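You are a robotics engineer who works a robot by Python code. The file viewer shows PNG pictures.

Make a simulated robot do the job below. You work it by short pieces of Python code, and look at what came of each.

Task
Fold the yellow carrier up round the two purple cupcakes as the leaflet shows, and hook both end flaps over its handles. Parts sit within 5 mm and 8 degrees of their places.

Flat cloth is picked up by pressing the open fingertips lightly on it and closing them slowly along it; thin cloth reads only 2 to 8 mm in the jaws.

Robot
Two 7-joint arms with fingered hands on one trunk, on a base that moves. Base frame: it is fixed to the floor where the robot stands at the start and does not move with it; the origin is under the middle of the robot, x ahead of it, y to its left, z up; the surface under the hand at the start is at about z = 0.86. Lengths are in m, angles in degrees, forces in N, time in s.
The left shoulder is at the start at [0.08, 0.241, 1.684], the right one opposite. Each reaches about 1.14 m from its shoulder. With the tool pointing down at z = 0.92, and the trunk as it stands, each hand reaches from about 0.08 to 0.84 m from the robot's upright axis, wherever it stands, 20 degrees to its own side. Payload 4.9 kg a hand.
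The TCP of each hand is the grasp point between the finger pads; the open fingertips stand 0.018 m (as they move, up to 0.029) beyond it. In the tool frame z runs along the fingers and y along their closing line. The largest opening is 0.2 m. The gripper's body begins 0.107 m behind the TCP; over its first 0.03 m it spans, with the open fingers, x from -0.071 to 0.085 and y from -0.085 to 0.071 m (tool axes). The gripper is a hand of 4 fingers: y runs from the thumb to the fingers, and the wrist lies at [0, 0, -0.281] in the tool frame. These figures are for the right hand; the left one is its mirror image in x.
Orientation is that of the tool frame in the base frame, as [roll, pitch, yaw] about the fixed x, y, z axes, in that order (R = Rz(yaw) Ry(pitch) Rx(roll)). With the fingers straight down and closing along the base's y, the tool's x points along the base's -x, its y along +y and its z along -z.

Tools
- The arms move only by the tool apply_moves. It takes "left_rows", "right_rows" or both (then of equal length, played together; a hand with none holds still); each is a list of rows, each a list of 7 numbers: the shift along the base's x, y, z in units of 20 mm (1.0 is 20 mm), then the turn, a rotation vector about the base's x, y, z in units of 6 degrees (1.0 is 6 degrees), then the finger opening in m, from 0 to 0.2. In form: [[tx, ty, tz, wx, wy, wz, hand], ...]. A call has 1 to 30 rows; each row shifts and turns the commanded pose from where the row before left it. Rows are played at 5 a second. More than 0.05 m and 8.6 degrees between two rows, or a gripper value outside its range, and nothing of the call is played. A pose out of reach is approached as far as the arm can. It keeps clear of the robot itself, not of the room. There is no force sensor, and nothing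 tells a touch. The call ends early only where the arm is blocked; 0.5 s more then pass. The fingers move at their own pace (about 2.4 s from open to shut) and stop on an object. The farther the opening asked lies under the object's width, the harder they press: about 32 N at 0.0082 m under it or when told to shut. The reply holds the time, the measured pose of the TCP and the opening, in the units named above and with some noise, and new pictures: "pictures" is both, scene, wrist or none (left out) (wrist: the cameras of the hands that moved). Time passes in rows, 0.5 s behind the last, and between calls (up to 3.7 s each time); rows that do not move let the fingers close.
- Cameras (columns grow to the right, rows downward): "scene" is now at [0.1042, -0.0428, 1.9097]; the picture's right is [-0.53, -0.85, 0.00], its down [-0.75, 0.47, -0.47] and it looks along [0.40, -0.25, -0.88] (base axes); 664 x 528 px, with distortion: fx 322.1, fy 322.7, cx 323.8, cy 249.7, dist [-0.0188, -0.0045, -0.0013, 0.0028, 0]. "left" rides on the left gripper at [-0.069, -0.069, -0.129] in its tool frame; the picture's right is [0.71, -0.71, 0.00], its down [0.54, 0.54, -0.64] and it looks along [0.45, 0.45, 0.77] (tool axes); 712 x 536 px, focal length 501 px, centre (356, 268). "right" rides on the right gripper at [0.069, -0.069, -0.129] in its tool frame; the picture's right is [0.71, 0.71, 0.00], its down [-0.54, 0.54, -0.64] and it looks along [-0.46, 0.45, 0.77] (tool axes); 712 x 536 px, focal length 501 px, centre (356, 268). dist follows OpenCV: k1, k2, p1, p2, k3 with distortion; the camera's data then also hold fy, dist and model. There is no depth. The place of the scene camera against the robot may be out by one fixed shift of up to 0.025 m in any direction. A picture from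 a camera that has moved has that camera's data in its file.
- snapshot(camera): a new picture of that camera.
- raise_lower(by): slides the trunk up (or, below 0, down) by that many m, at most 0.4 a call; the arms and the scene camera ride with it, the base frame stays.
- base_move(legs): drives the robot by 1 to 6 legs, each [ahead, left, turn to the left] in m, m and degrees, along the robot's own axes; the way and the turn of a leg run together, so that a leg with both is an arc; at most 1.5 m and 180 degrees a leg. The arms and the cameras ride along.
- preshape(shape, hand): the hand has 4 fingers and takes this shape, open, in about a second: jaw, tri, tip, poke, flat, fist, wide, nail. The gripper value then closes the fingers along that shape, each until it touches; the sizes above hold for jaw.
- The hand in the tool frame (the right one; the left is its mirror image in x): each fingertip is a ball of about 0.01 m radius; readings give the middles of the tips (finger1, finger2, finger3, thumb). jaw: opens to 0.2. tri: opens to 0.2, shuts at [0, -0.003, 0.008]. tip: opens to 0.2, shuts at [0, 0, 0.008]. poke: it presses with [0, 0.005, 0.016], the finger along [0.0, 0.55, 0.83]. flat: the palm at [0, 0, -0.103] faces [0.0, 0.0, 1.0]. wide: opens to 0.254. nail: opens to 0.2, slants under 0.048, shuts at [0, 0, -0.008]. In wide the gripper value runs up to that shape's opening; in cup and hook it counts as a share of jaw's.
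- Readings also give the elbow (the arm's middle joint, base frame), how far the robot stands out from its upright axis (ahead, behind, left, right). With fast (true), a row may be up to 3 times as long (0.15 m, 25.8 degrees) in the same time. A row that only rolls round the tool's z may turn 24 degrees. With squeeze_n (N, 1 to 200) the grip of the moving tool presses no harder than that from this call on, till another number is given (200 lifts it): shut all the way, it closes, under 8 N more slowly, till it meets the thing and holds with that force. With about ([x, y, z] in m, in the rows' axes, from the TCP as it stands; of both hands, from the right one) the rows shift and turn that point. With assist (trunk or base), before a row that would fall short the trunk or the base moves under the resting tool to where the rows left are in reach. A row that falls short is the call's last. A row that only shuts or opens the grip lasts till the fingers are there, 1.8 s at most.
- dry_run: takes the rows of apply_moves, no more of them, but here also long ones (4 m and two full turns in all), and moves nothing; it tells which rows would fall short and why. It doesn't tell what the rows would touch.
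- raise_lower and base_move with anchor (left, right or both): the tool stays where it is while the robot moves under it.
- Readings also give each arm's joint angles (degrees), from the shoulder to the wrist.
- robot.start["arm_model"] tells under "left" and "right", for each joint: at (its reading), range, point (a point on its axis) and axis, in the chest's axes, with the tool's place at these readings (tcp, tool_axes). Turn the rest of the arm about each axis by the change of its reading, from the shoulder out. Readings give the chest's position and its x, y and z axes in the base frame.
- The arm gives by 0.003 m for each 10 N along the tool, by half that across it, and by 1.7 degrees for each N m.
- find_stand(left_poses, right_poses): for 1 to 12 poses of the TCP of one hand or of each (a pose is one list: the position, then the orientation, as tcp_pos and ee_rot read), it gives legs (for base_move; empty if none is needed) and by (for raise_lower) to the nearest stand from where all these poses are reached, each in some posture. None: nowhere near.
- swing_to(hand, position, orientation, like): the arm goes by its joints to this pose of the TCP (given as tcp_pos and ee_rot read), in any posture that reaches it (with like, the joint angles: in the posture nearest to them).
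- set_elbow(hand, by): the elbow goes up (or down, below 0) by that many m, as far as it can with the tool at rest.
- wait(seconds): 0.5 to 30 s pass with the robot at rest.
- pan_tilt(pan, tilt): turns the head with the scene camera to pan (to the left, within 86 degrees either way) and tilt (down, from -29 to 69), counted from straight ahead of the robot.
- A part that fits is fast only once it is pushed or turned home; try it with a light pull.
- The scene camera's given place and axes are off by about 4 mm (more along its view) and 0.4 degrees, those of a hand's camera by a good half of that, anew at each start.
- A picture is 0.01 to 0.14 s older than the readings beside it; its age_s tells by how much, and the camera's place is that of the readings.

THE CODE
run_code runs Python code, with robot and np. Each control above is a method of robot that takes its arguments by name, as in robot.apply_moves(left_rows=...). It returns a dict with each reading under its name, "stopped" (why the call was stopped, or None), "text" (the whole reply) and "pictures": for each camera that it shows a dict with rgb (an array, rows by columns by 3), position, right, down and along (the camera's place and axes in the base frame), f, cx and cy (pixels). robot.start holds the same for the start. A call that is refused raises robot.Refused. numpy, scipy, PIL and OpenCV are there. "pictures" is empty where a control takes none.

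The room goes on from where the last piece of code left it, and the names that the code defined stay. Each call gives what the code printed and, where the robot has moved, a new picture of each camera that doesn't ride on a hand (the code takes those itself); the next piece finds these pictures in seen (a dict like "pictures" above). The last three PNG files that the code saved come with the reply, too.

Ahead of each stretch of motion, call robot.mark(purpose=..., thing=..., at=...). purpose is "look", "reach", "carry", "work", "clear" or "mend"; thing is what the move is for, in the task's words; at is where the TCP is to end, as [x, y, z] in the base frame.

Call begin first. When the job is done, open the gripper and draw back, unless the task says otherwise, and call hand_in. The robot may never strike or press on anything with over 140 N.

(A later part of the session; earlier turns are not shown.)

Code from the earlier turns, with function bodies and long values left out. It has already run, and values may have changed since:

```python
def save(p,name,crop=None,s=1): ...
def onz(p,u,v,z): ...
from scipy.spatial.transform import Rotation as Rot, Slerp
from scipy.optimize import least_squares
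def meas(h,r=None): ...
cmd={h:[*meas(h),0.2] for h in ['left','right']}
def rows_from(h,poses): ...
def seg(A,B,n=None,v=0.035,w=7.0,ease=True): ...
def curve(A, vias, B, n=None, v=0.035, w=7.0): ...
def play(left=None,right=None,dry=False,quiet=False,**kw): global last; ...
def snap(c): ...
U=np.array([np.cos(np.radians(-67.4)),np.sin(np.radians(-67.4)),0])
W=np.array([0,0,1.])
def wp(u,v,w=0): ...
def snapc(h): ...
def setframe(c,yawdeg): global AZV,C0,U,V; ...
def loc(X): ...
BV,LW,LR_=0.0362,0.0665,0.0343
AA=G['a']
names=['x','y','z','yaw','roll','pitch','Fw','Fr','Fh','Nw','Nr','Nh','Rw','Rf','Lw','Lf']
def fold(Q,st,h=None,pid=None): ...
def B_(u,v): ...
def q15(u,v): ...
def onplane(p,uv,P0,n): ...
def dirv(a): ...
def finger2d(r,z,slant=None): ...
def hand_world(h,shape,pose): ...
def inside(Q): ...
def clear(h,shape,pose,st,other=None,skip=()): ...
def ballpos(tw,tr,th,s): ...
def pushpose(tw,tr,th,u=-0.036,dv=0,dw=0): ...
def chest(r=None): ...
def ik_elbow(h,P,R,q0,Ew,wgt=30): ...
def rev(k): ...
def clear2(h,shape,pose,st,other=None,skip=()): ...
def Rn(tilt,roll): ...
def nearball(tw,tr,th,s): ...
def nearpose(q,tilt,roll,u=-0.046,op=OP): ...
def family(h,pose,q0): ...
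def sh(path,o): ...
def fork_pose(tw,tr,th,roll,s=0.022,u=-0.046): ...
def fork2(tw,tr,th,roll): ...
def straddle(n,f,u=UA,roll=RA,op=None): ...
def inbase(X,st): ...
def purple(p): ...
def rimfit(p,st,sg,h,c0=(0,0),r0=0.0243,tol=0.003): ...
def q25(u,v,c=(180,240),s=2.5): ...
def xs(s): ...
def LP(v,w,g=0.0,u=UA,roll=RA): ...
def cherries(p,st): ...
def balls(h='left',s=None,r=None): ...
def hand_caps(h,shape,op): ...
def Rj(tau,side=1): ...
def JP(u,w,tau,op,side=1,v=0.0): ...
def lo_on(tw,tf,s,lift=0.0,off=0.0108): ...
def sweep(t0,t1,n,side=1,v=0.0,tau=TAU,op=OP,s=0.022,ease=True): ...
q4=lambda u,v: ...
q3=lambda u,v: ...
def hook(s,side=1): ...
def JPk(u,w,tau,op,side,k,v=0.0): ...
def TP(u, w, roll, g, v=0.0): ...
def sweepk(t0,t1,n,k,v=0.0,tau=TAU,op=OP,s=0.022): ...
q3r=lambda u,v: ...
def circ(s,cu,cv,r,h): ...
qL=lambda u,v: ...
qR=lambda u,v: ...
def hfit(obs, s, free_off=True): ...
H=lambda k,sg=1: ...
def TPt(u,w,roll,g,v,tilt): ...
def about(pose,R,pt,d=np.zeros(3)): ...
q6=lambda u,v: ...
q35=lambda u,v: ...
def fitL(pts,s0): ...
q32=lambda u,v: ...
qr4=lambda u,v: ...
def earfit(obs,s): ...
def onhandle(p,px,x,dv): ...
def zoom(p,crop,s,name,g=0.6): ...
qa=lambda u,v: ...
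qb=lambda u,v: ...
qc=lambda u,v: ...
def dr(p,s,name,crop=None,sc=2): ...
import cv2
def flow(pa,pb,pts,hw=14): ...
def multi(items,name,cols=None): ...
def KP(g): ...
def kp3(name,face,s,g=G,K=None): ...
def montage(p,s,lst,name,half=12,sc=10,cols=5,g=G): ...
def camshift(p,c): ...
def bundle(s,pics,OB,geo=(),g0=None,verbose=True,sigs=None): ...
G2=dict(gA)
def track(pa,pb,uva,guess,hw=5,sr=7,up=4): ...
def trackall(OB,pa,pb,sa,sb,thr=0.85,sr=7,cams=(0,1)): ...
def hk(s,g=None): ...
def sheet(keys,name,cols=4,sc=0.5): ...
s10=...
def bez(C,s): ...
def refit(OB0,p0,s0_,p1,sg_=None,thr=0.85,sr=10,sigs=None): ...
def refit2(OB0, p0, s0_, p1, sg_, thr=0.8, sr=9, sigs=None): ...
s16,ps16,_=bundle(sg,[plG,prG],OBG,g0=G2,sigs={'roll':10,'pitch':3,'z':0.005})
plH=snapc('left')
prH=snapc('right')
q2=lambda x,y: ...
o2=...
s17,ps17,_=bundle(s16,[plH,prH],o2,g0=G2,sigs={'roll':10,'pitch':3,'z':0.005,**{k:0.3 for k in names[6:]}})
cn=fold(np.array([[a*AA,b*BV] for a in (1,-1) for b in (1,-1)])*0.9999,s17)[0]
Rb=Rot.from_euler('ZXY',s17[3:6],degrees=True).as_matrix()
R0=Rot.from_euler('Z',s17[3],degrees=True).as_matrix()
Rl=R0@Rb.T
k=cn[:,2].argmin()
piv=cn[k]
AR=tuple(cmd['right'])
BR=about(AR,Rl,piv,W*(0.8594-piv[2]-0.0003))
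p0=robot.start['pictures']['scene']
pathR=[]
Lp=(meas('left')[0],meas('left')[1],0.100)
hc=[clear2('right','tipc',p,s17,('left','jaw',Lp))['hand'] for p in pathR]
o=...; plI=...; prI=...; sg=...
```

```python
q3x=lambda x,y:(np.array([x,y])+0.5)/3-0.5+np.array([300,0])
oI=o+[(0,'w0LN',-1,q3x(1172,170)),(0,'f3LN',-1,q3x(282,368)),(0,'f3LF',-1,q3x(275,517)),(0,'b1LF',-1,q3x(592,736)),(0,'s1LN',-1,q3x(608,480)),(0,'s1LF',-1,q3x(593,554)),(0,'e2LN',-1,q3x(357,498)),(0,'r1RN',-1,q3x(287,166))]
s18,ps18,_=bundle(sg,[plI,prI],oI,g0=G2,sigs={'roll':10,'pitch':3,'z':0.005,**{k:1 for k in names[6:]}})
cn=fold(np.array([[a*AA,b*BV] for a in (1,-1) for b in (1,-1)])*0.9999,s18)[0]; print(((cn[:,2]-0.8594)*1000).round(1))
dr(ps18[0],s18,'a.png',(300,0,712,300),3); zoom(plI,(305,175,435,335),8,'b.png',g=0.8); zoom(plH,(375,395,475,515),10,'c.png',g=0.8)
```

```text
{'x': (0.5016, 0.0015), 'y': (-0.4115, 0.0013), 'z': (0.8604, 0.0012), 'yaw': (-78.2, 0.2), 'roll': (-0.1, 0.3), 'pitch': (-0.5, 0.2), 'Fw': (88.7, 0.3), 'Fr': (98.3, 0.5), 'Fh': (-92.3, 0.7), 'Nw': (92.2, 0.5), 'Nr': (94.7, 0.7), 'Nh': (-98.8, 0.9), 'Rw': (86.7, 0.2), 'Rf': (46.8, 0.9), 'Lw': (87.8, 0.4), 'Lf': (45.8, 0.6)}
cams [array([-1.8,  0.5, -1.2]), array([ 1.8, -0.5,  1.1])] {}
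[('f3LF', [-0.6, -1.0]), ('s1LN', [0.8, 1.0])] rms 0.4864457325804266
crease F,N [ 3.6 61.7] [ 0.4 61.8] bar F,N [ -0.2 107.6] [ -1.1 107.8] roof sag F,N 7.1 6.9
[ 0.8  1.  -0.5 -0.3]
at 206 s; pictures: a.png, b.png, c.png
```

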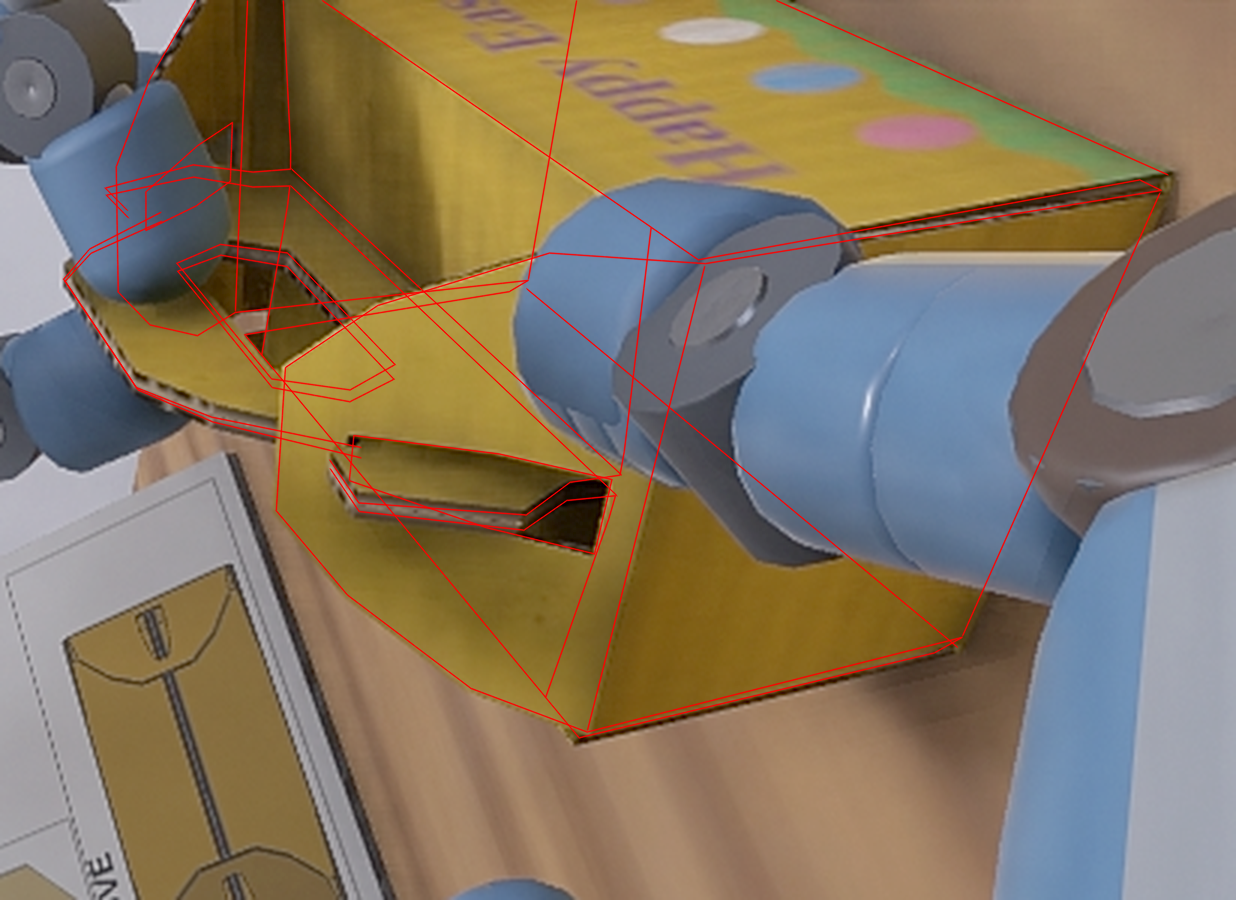

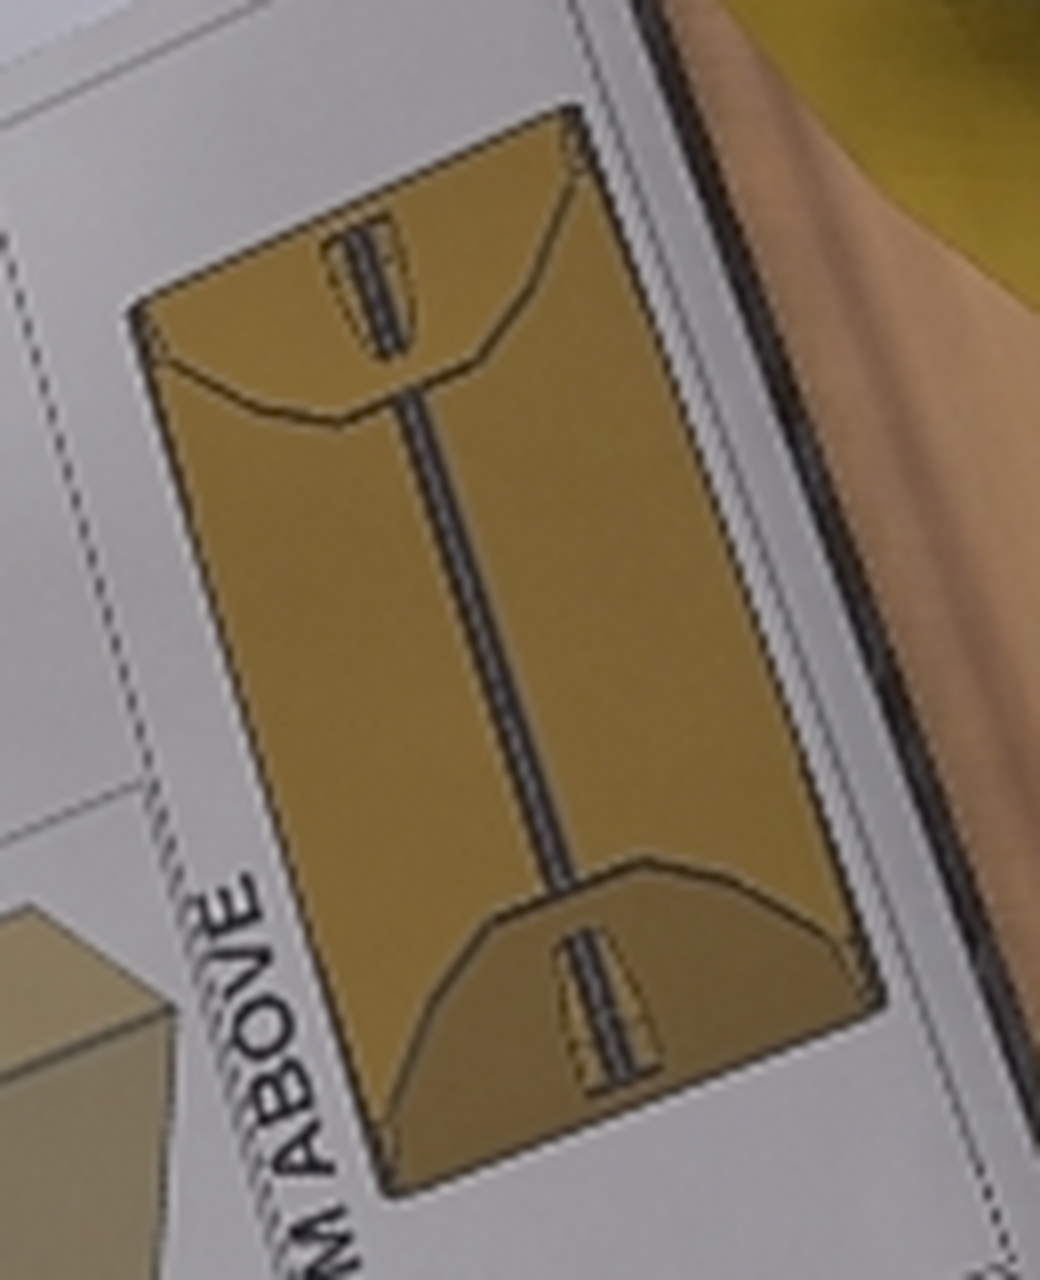

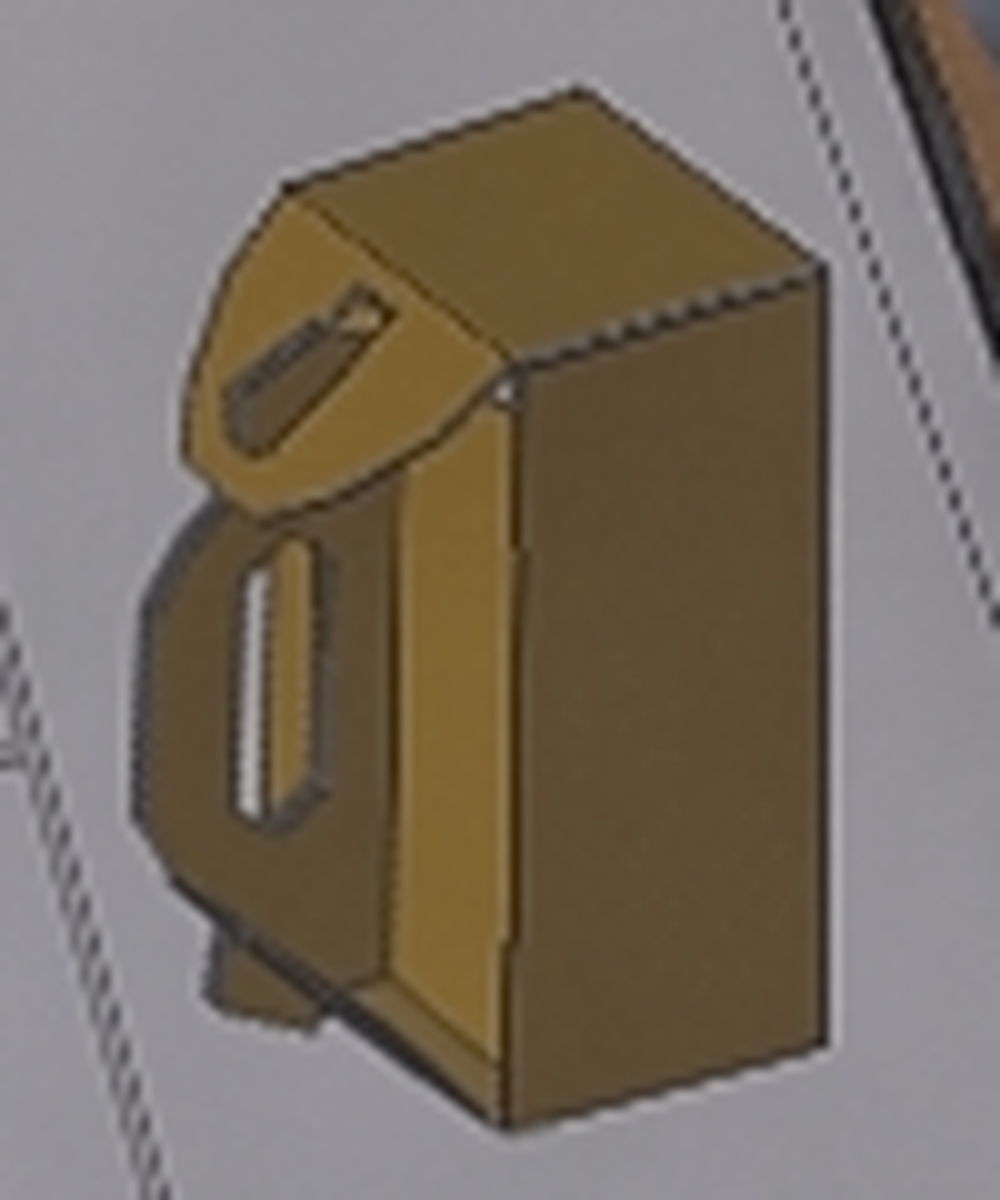

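```python
src=np.float32([(130,312),(578,103),(886,1003),(392,1198)]); dst=np.float32([(71.1,-37),(71.1,37),(-71.1,37),(-71.1,-37)])
Hh=cv2.getPerspectiveTransform(src,dst)
P=np.float32([(340,427),(480,360),(495,922),(645,860),(322,240),(388,213),(380,362),(408,350),(590,1095),(662,1068),(560,938),(595,925)])
print(cv2.perspectiveTransform(P[None],Hh)[0].round(1))
# perspective drawing: full projective camera (the drawing's own view composed with the leaflet plane)
pts=[('w0RF',(580,90)),('w0RN',(825,266)),('w0LN',(828,1045)),('b1RF',(288,190)),('b1RN',(512,362)),('w1LN',(510,1133)),('f3RF',(183,457)),('f3RN',(258,525)),('h2RN',(160,607)),('h2LN',(148,824)),('r1LN',(385,985)),('r0LN',(503,1066)),('o1RN',(336,578)),('o1LN',(330,790)),('f1RN',(432,450)),('f1RF',(226,277))]
def nomst(sag,fl): return np.array([0,0,0,0,0,0, 90,90+sag,-90-sag,90,90+sag,-90-sag,90,fl,90,fl],float)
uv=np.array([p for _,p in pts],float)
def resid(sag,fl,ret=False):
    X=np.array([kp3(n,-1,nomst(sag,fl),G2) for n,_ in pts])*1000
    A=np.c_[X,np.ones(len(X))]; M=np.linalg.lstsq(A,uv,rcond=None)[0]
    def f(x):
        q=A@x[:8].reshape(4,2); return (q/(1+(q-q.mean(0))@x[8:]*1e-4)[:,None]-uv).ravel()
    o=least_squares(f,np.r_[M.ravel(),0,0]); return o.fun
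o=least_squares(lambda x:resid(*x),[0,40],diff_step=None,x_scale=1); print(o.x,np.sqrt(np.mean(o.fun**2)), np.sqrt(np.diag(np.linalg.inv(o.jac.T@o.jac)))*np.sqrt(np.mean(o.fun**2))*1.3)
for sg_ in (-3,0,3,7): print(sg_,[round(float(np.sqrt(np.mean(resid(sg_,f_)**2))),2) for f_ in (35,38,41,44,47)])
```

```text
[[ 39.6 -11.3]
 [ 40.1  11.5]
 [-39.6 -11.2]
 [-39.5  11.8]
 [ 68.5  -5.5]
 [ 67.9   5.2]
 [ 46.4  -2.7]
 [ 46.3   1.8]
 [-67.8  -5.7]
 [-68.    5.1]
 [-45.3  -3. ]
 [-45.5   2.3]]
[-0.0263 38.9467] 6.364068041341461 [0.0107 1.3355]
-3 [6.89, 6.49, 6.8, 7.77, 9.22]
0 [6.95, 6.4, 6.53, 7.34, 8.67]
3 [7.61, 6.96, 6.89, 7.46, 8.56]
7 [9.32, 8.62, 8.34, 8.55, 9.25]
at 206 s; pictures: none, as the robot has not moved
```

```python
st=s18.copy(); st[4:6]=0; st[2]=0.8601; st[6:]=s10[6:]; st[13]=st[15]=47; setframe([st[0],st[1],0.8601],st[3])
AR=tuple(cmd['right']); AL=tuple(cmd['left'])
print(loc(AR[0]+AR[1][:,2]*0.008),balls('right',st)[[1,3]],balls('left',st))
BR=TP(0.092,0.065,24,0.028,0.001); z=BR[1][:,2]
A1=(AR[0],AR[1],0.024)
pR=[(AR[0],AR[1],0.012),A1]+[(p,R_,0.028) for p,R_,g in curve(A1,[wp(0.022,0.0,0.116)-z*0.008,wp(0.030,0.001,0.140)-z*0.008,wp(0.100,0.001,0.130)-z*0.008],BR,12)]
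lo=loc(AL[0]+AL[1][:,2]*0.008+Rj(72,-1)[1]*(0.060/np.sqrt(2))); print(lo)
BL=JPk(0.092,0.061,72,0.052,-1,3,0.0)
pL=curve(AL,[AL[0]-U*0.012-W*0.012],BL,8); pL=pL+[BL]*(len(pR)-8)
for a,b in zip(pL,pR):
    c=clear2('right','tip',b,st,('left','jaw',a)); d=clear2('left','jaw',a,st)
    print((loc(b[0]+b[1][:,2]*0.008)*1000).round(0),c['card'],c['hand'],c['table'],c['leaf'],'| L',d['card'],d['table'])
print(robot.dry_run(left_rows=rows_from('left',pL),right_rows=rows_from('right',pR))['text'])
```

```text
[ 0.0094 -0.0016  0.1073] [[ 10.6  -9.4 109.4]
 [  8.5   7.6 110.7]] [[-69.5 -37.7 173.7]
 [-72.9  46.  174.7]
 [-99.   44.9  93.9]
 [-95.3 -38.8  93.6]]
[-0.096   0.0035  0.092 ]
[  9.  -2. 107.] (1, 33, 'Fhandle') (17, 23, 1) (29, 3) 172 | L (22, 33, 'Lflap') (76, 21)
[  9.  -2. 107.] (7, 33, 'Fhandle') (20, 23, 1) (29, 3) 172 | L (21, 33, 'Lflap') (72, 21)
[ 15.  -1. 112.] (10, 13, 'Nhandle') (30, 23, 1) (36, 3) 173 | L (19, 33, 'Lflap') (67, 21)
[ 21.   0. 118.] (9, 13, 'Nhandle') (42, 23, 1) (44, 3) 174 | L (17, 33, 'Lwall') (62, 20)
[ 31.   1. 123.] (10, 13, 'Nhandle') (55, 23, 1) (51, 3) 173 | L (14, 33, 'Lwall') (55, 20)
[ 42.   1. 125.] (13, 13, 'Rflap') (65, 23, 1) (55, 3) 172 | L (11, 33, 'Lwall') (50, 20)
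[ 55.   1. 124.] (16, 13, 'Rflap') (73, 23, 1) (57, 3) 168 | L (9, 33, 'Lwall') (45, 20)
[ 67.   1. 120.] (19, 13, 'Nhandle') (76, 23, 1) (55, 3) 176 | L (8, 23, 'Lwall') (42, 20)
[ 77.   1. 112.] (20, 13, 'Nhandle') (73, 23, 1) (51, 3) 170 | L (8, 23, 'Lwall') (42, 20)
[ 85.   1. 103.] (21, 13, 'Rflap') (69, 23, 1) (44, 3) 163 | L (8, 23, 'Lwall') (42, 20)
[90.  1. 92.] (17, 13, 'Rflap') (62, 23, 2) (36, 3) 157 | L (8, 23, 'Lwall') (42, 20)
[92.  1. 82.] (12, 13, 'Rflap') (54, 23, 3) (28, 3) 152 | L (8, 23, 'Lwall') (42, 20)
[92.  1. 72.] (9, 13, 'Rwall') (46, 23, 13) (21, 3) 149 | L (8, 23, 'Lwall') (42, 20)
[92.  1. 65.] (7, 33, 'Rwall') (40, 23, 13) (16, 3) 146 | L (8, 23, 'Lwall') (42, 20)
every row is in reach
left fingertips at the last pose, as now bent (base frame): [[0.445, -0.35, 0.987], [0.528, -0.332, 0.987], [0.521, -0.307, 0.906], [0.439, -0.324, 0.906]]
right fingertips at the last pose, as now bent (base frame): [[0.544, -0.616, 0.879], [0.513, -0.503, 0.929], [0.499, -0.398, 0.974], [0.529, -0.499, 0.928]]
at 206 s; pictures: scene
```

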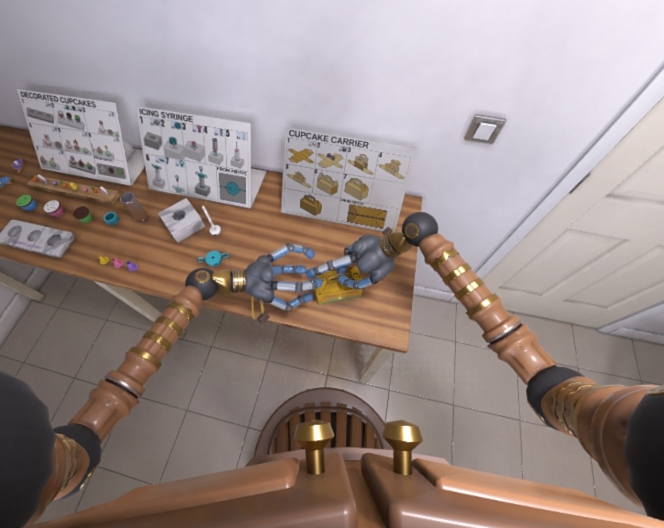

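```python
robot.mark(purpose='reach',thing='end walls of the yellow carrier',at=[float(x) for x in BR[0]])
r=play(left=pL,right=pR); print(balls('left',st)); print(balls('right',st))
plJ=snapc('left'); prJ=snapc('right')
dr(plJ,st,'a.png',None,2); dr(prJ,st,'b.png',None,2)
```

```text
left tcp [ 0.4817 -0.3204  0.9482] err mm [-1.1  1.3  0.4] rot err [-0.1 -0.   0.2] grip 0.0522 q [-78.4, -26.1, 56.0, 85.4, 102.9, -57.1, -56.0]
right tcp [ 0.521  -0.5035  0.932 ] err mm [-1.1  1.  -0.4] rot err [-0.2  0.   0.2] grip 0.0287 q [68.6, 31.6, -99.8, 95.2, 53.6, -81.2, -161.4]
[[-77.2 -26.  109.9]
 [-78.4  24.1 108.9]
 [-93.7  24.2  62.4]
 [-94.6 -25.9  61.5]]
[[230.    0.7  23.8]
 [ 91.2 -23.4  64.1]
 [-33.6  -0.6 143.1]
 [ 90.7  24.5  65.2]]
at 209 s; pictures: scene, a.png, b.png
```

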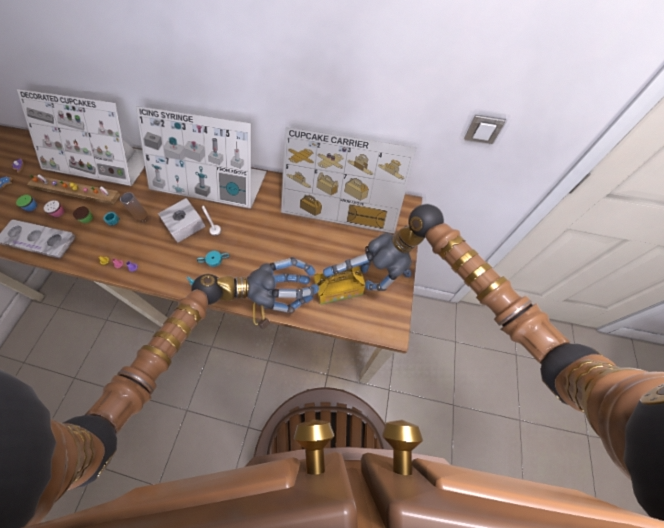

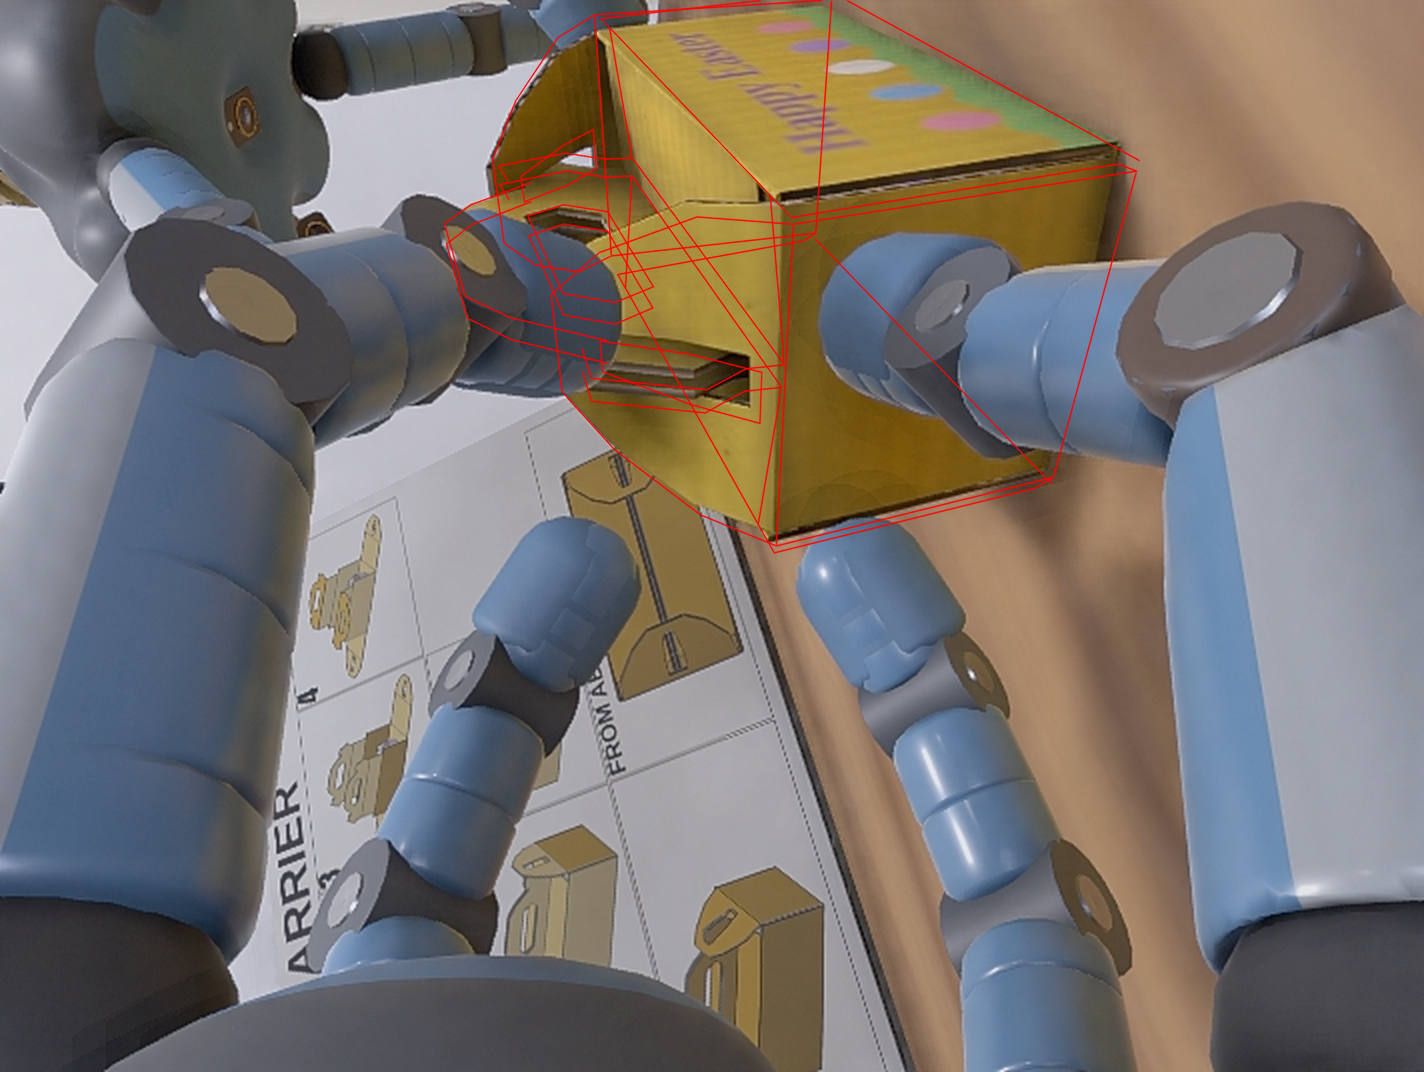

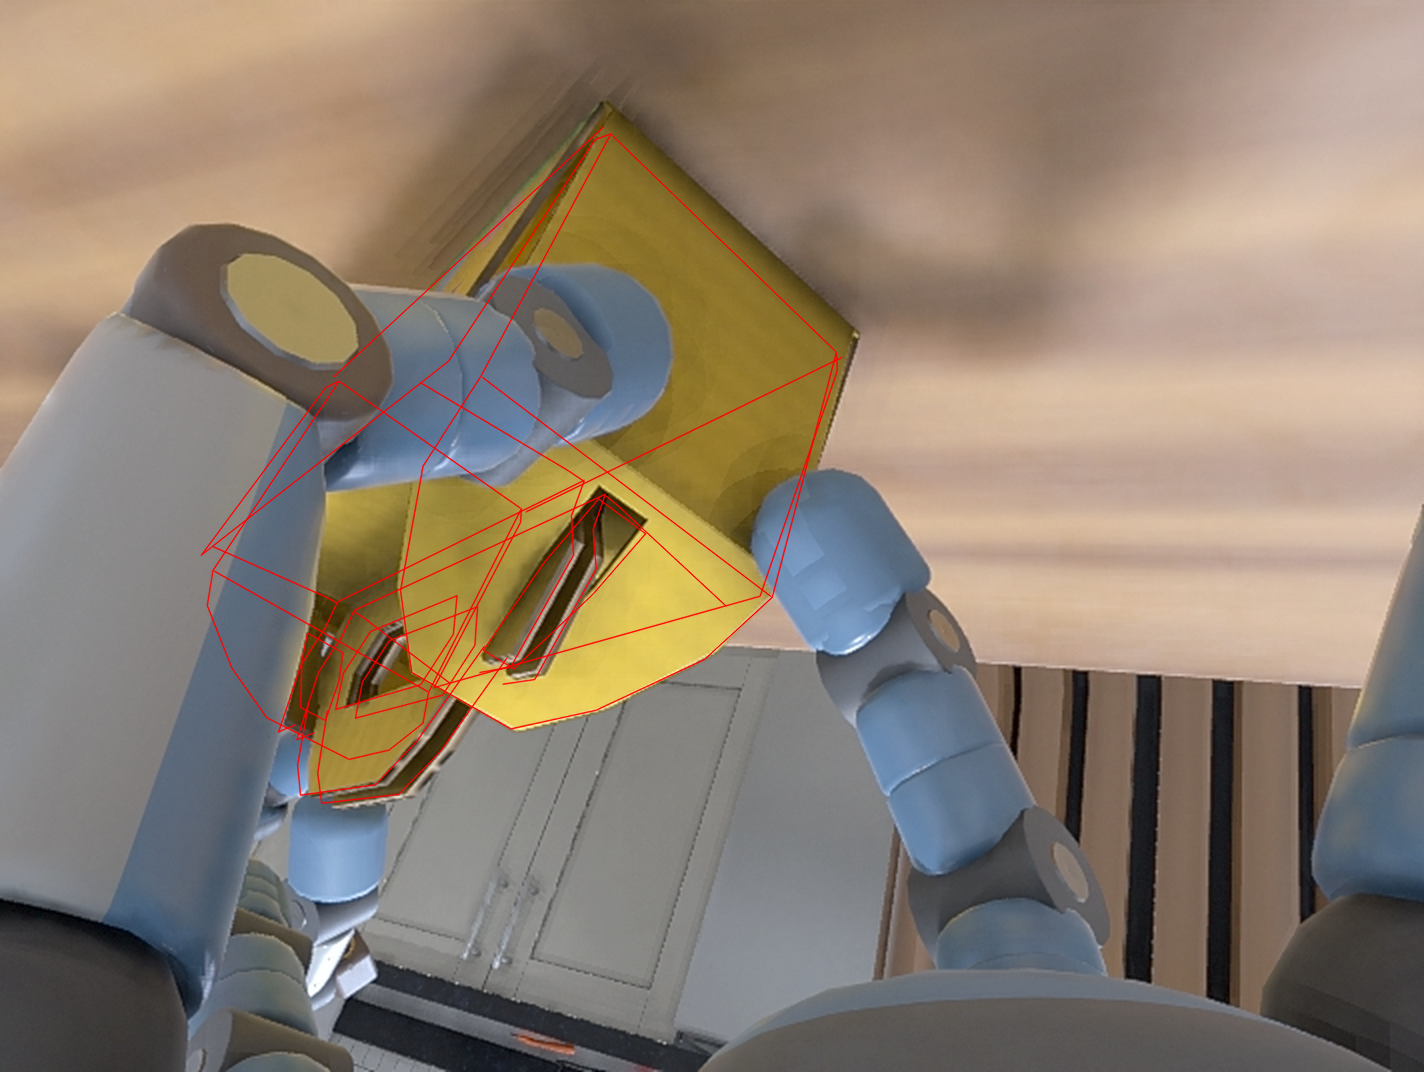

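```python
q2=lambda x,y:np.array([x,y])/2-0.25
oJ=[(0,'w0LN',-1,q2(1120,142)),(0,'b1LN',-1,q2(780,204)),(0,'b1LF',-1,q2(777,537)),(0,'s1LN',-1,q2(749,353)),(0,'s1LF',-1,q2(749,407)),(0,'w1RN',-1,q2(598,33)),(0,'f1LN',-1,q2(688,202)),
    (1,'w0RF',-1,q2(603,101)),(1,'b0RN',-1,q2(853,331)),(1,'f3RN',-1,q2(515,730)),(1,'f3RF',-1,q2(412,673)),(1,'s1RF',-1,q2(599,486)),(1,'s1RN',-1,q2(647,520)),(1,'b1RN',-1,q2(773,594))]
sg,psg,_=bundle(st,[plJ,prJ],oJ,g0=G2,sigs={'roll':2,'pitch':2,'z':0.003,**{k:1 for k in names[6:]}})
print(loc(sg[:3]))
LL=[('w0LN',-1),('b0LN',-1),('w1LN',-1),('b1LN',-1),('r0LN',-1),('w1RN',-1),('r0RN',-1),('r1RN',-1),('f1LN',-1),('b1LF',-1),('s1LN',-1),('s1LF',-1),('e1LN',-1),('e1LF',1),('o1RN',-1),('f3RN',1),('w0RN',-1),('f2LF',-1)]
pxL=montage(psg[0],sg,LL,'a.png',g=G2,half=13,sc=10)
RL=[('w0RF',-1),('b0RF',-1),('b0RN',-1),('b1RN',-1),('f1RN',-1),('f3RN',-1),('f3RF',-1),('s1RF',-1),('s1RN',-1),('e2RF',-1),('e2RN',1),('e1RF',-1),('e1RN',1),('h2RF',-1),('h2LF',-1),('h2RN',1),('r1LF',-1),('f1RF',-1)]
pxR=montage(psg[1],sg,RL,'b.png',g=G2,half=13,sc=10); dr(psg[1],sg,'c.png',(130,30,480,420),3)
```

```text
{'x': (0.5032, 0.0013), 'y': (-0.4169, 0.0012), 'z': (0.8603, 0.0011), 'yaw': (-75.8, 0.3), 'roll': (0.0, 0.3), 'pitch': (-0.0, 0.3), 'Fw': (87.5, 1.0), 'Fr': (99.0, 1.0), 'Fh': (-92.5, 1.0), 'Nw': (91.7, 0.7), 'Nr': (95.3, 1.0), 'Nh': (-101.2, 1.0), 'Rw': (88.6, 0.6), 'Rf': (44.2, 1.0), 'Lw': (87.5, 0.5), 'Lf': (47.6, 1.0)}
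cams [array([-0.8,  0.1,  0.1]), array([ 0.8,  0.1, -0.2])] {}
[('b1LF', [-2.5, -1.6]), ('s1LN', [0.9, 1.8]), ('f1LN', [-1.1, -0.4]), ('f3RF', [-1.2, -0.9]), ('b1RN', [4.5, -4.7])] rms 1.4953055711451984
crease F,N [ 5. 62.] [-0.2 61.7] bar F,N [  1.8 107.9] [ -3.5 107.6] roof sag F,N 6.5 7.0
[0.0056 0.0005 0.0002]
at 209 s; pictures: a.png, b.png, c.png
```

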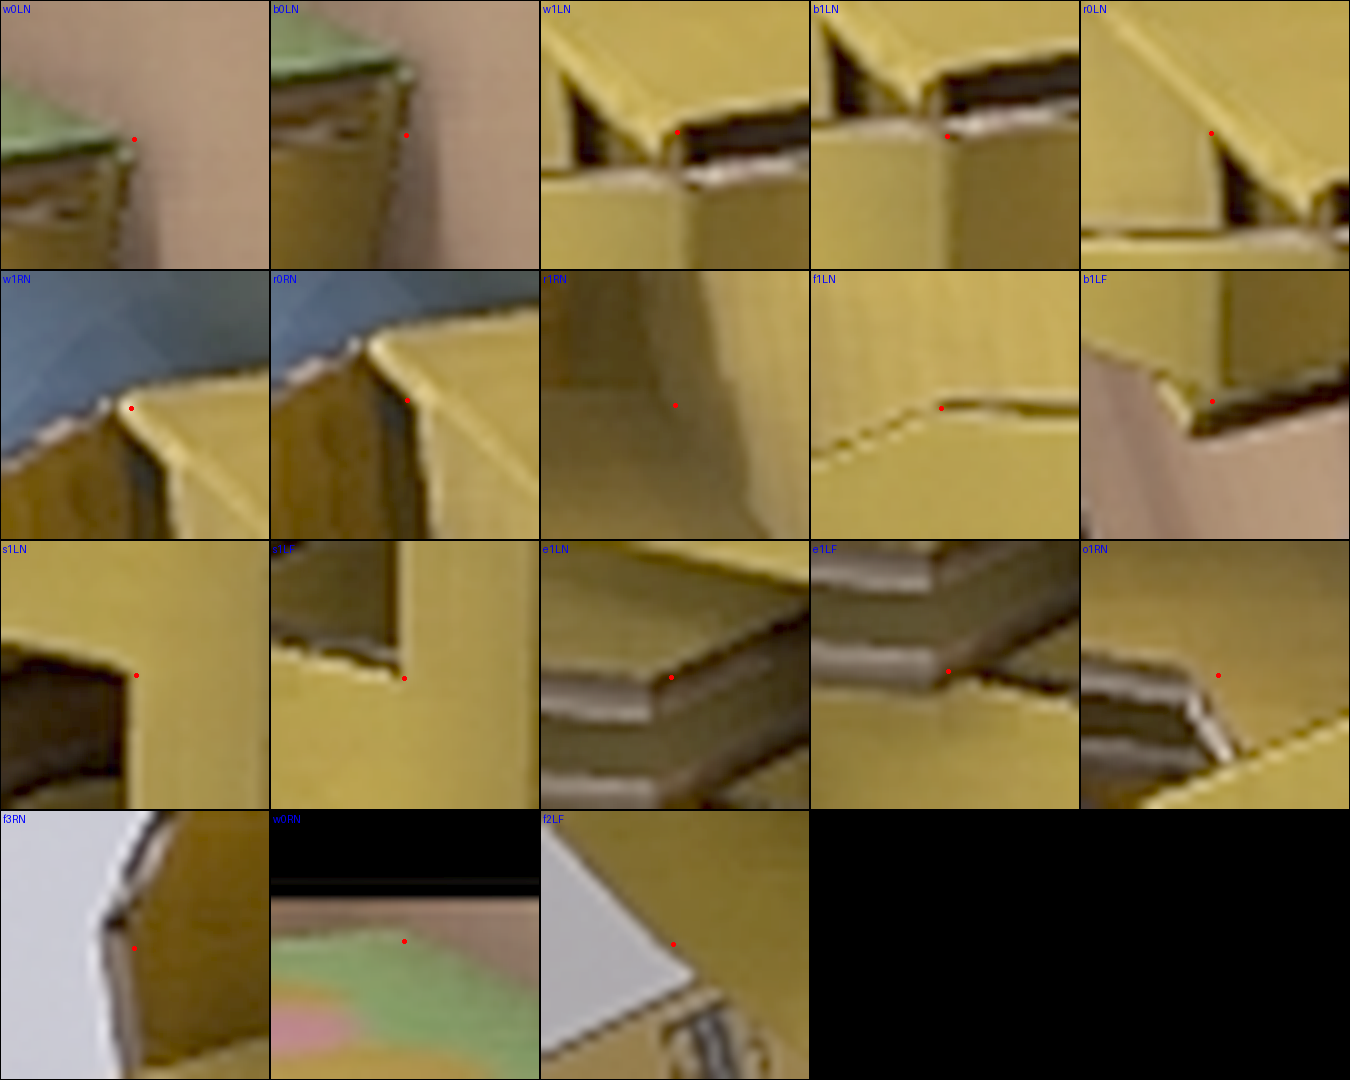

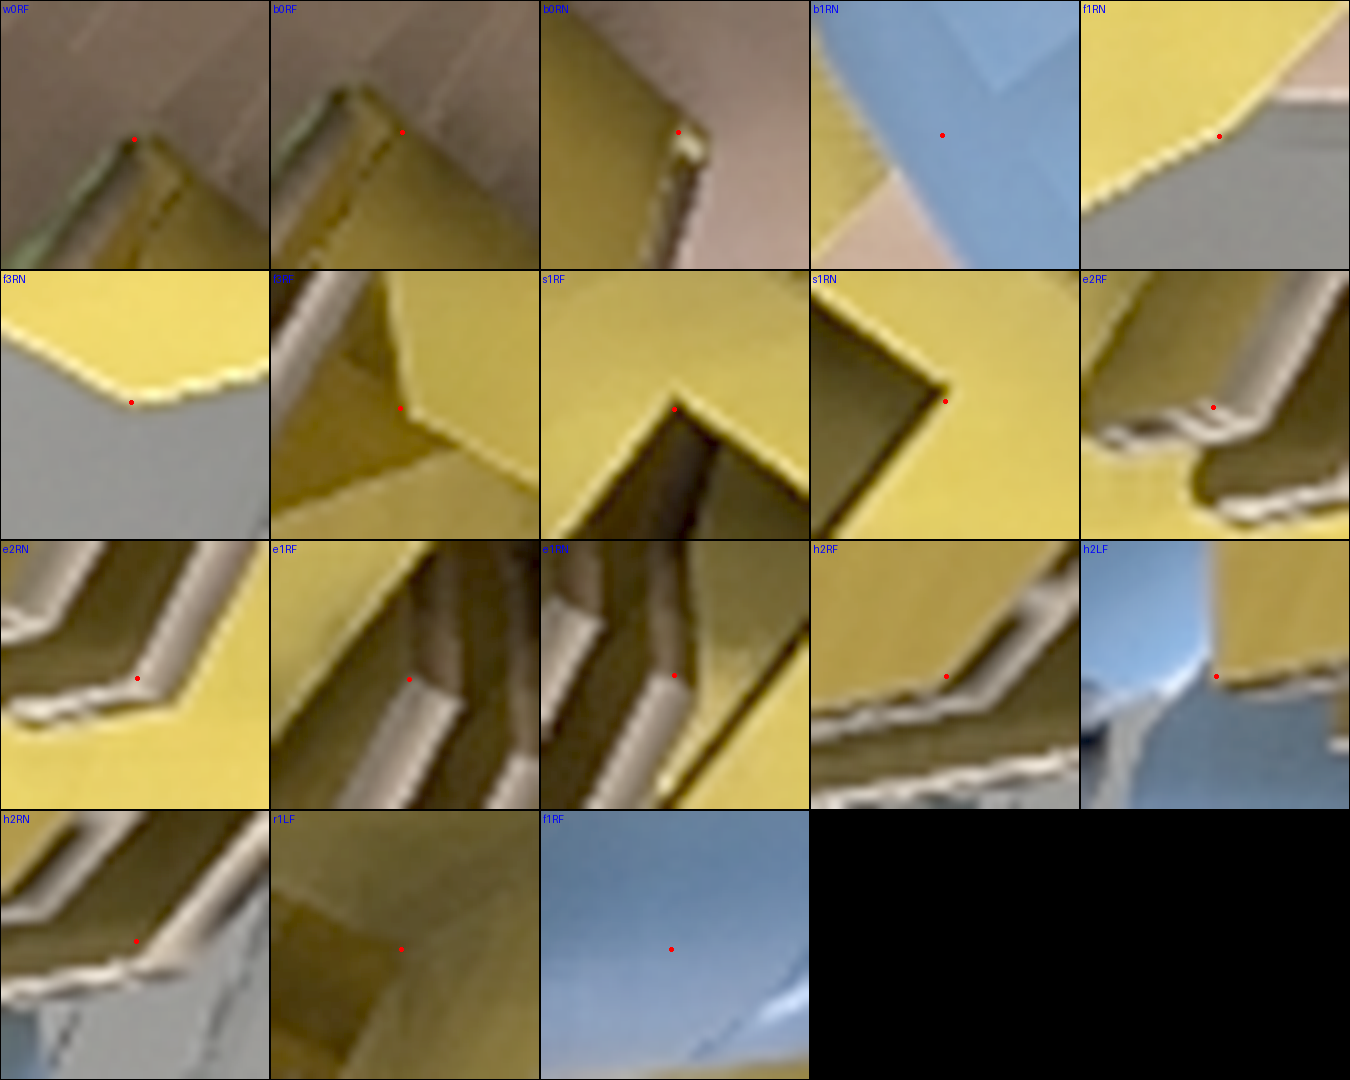

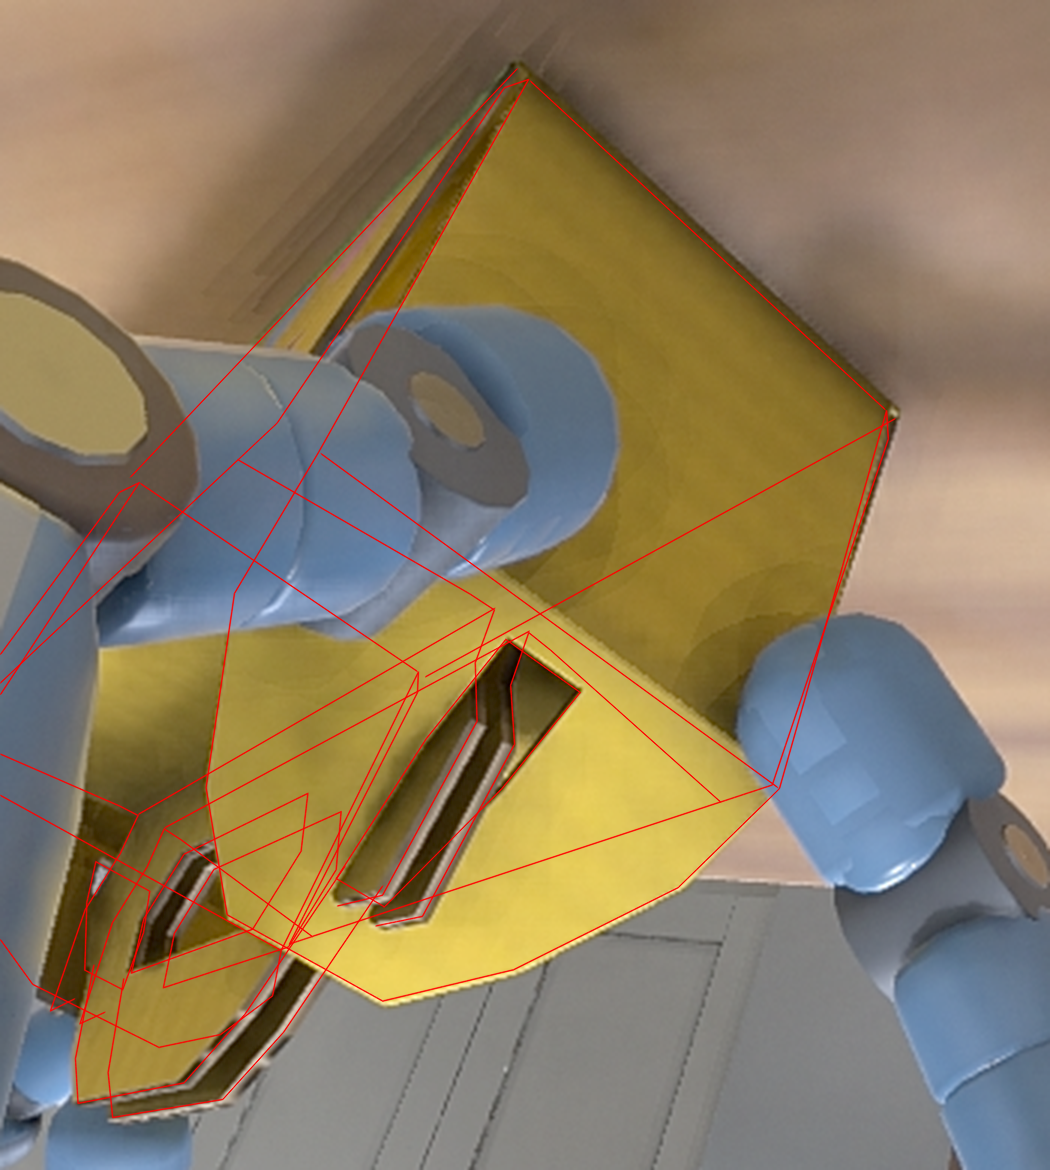

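```python
oL=[('w0LN',-1,(121,140)),('b0LN',-1,(392,140)),('w1LN',-1,(678,128)),('b1LN',-1,(947,134)),('r0LN',-1,(1212,136)),('w1RN',-1,(124,400)),('r0RN',-1,(417,395)),('r1RN',-1,(664,390)),('f1LN',-1,(942,414)),('b1LF',-1,(1220,392)),('s1LN',-1,(128,676)),('s1LF',-1,(402,678)),('e1LN',-1,(653,680)),('e1LF',1,(938,653)),('o1RN',-1,(1192,668)),('f3RN',1,(128,925))]
oR=[('w0RF',-1,(128,138)),('b0RF',-1,(398,128)),('b0RN',-1,(680,128)),('f1RN',-1,(1218,137)),('f3RN',-1,(133,408)),('f3RF',-1,(408,415)),('s1RF',-1,(675,398)),('s1RN',-1,(948,389)),('e2RF',-1,(1210,402)),('e2RN',1,(130,678)),('e1RF',-1,(415,676)),('e1RN',1,(662,672)),('h2RF',-1,(946,680)),('h2LF',-1,(1216,682)),('h2RN',1,(140,954)),('r1LF',-1,(405,945))]
OBJ=[(0,nm,fc,pxL(nm,*xy)) for nm,fc,xy in oL]+[(1,nm,fc,pxR(nm,*xy)) for nm,fc,xy in oR]
s19,ps19,_=bundle(sg,[plJ,prJ],OBJ,g0=G2,sigs={'roll':0.3,'pitch':0.3,'Fw':1.0}); hk(s19)
print(balls('left',s19)); print(balls('right',s19))
```

```text
{'x': (0.5041, 0.0012), 'y': (-0.4171, 0.0012), 'z': (0.86, 0.0008), 'yaw': (-75.8, 0.2), 'roll': (0.1, 0.2), 'pitch': (0.0, 0.2), 'Fw': (87.6, 0.2), 'Fr': (98.6, 0.4), 'Fh': (-92.4, 0.5), 'Nw': (92.0, 0.2), 'Nr': (94.0, 0.4), 'Nh': (-100.6, 0.5), 'Rw': (88.7, 0.3), 'Rf': (43.3, 0.6), 'Lw': (86.9, 0.3), 'Lf': (45.8, 1.8)}
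cams [array([-0.9,  0.3,  0.4]), array([ 0.9, -0.3,  0.1])] {}
[('b1LF', [-1.1, 0.1]), ('o1RN', [1.3, -0.2]), ('r1LF', [0.0, 1.1])] rms 0.4581431374457658
crease F,N [ 4.9 62.2] [ 0.2 62.3] bar F,N [  1.8 108.1] [ -3.5 108.2] roof sag F,N 6.2 6.0
R hinge [71.7 66.9] [('e3F', np.float64(40.9), np.float64(2.9)), ('h1F', np.float64(59.8), np.float64(-1.0)), ('e3N', np.float64(41.0), np.float64(3.0)), ('h1N', np.float64(59.8), np.float64(-0.9))]
L hinge [-73.7  66.8] [('e3F', np.float64(42.3), np.float64(2.0)), ('h1F', np.float64(61.2), np.float64(-1.7)), ('e3N', np.float64(42.4), np.float64(2.0)), ('h1N', np.float64(61.3), np.float64(-1.6))]
[[ -84.3  -23.8  110. ]
 [ -83.5   26.3  109. ]
 [ -98.7   27.    62.5]
 [-101.6  -23.1   61.6]]
[[223.8  -9.6  24. ]
 [ 84.1 -28.   64.2]
 [-39.7  -0.1 143.1]
 [ 85.5  19.9  65.3]]
at 209 s; pictures: none, as the robot has not moved
```

```python
import inspect
pl=snapc('left'); pr=snapc('right'); ps=snap('scene')
save(pl,'l.png',s=2); save(pr,'r.png',s=2); save(ps,'s.png',s=2)
```

```text
at 209 s; pictures: l.png, r.png, s.png
```

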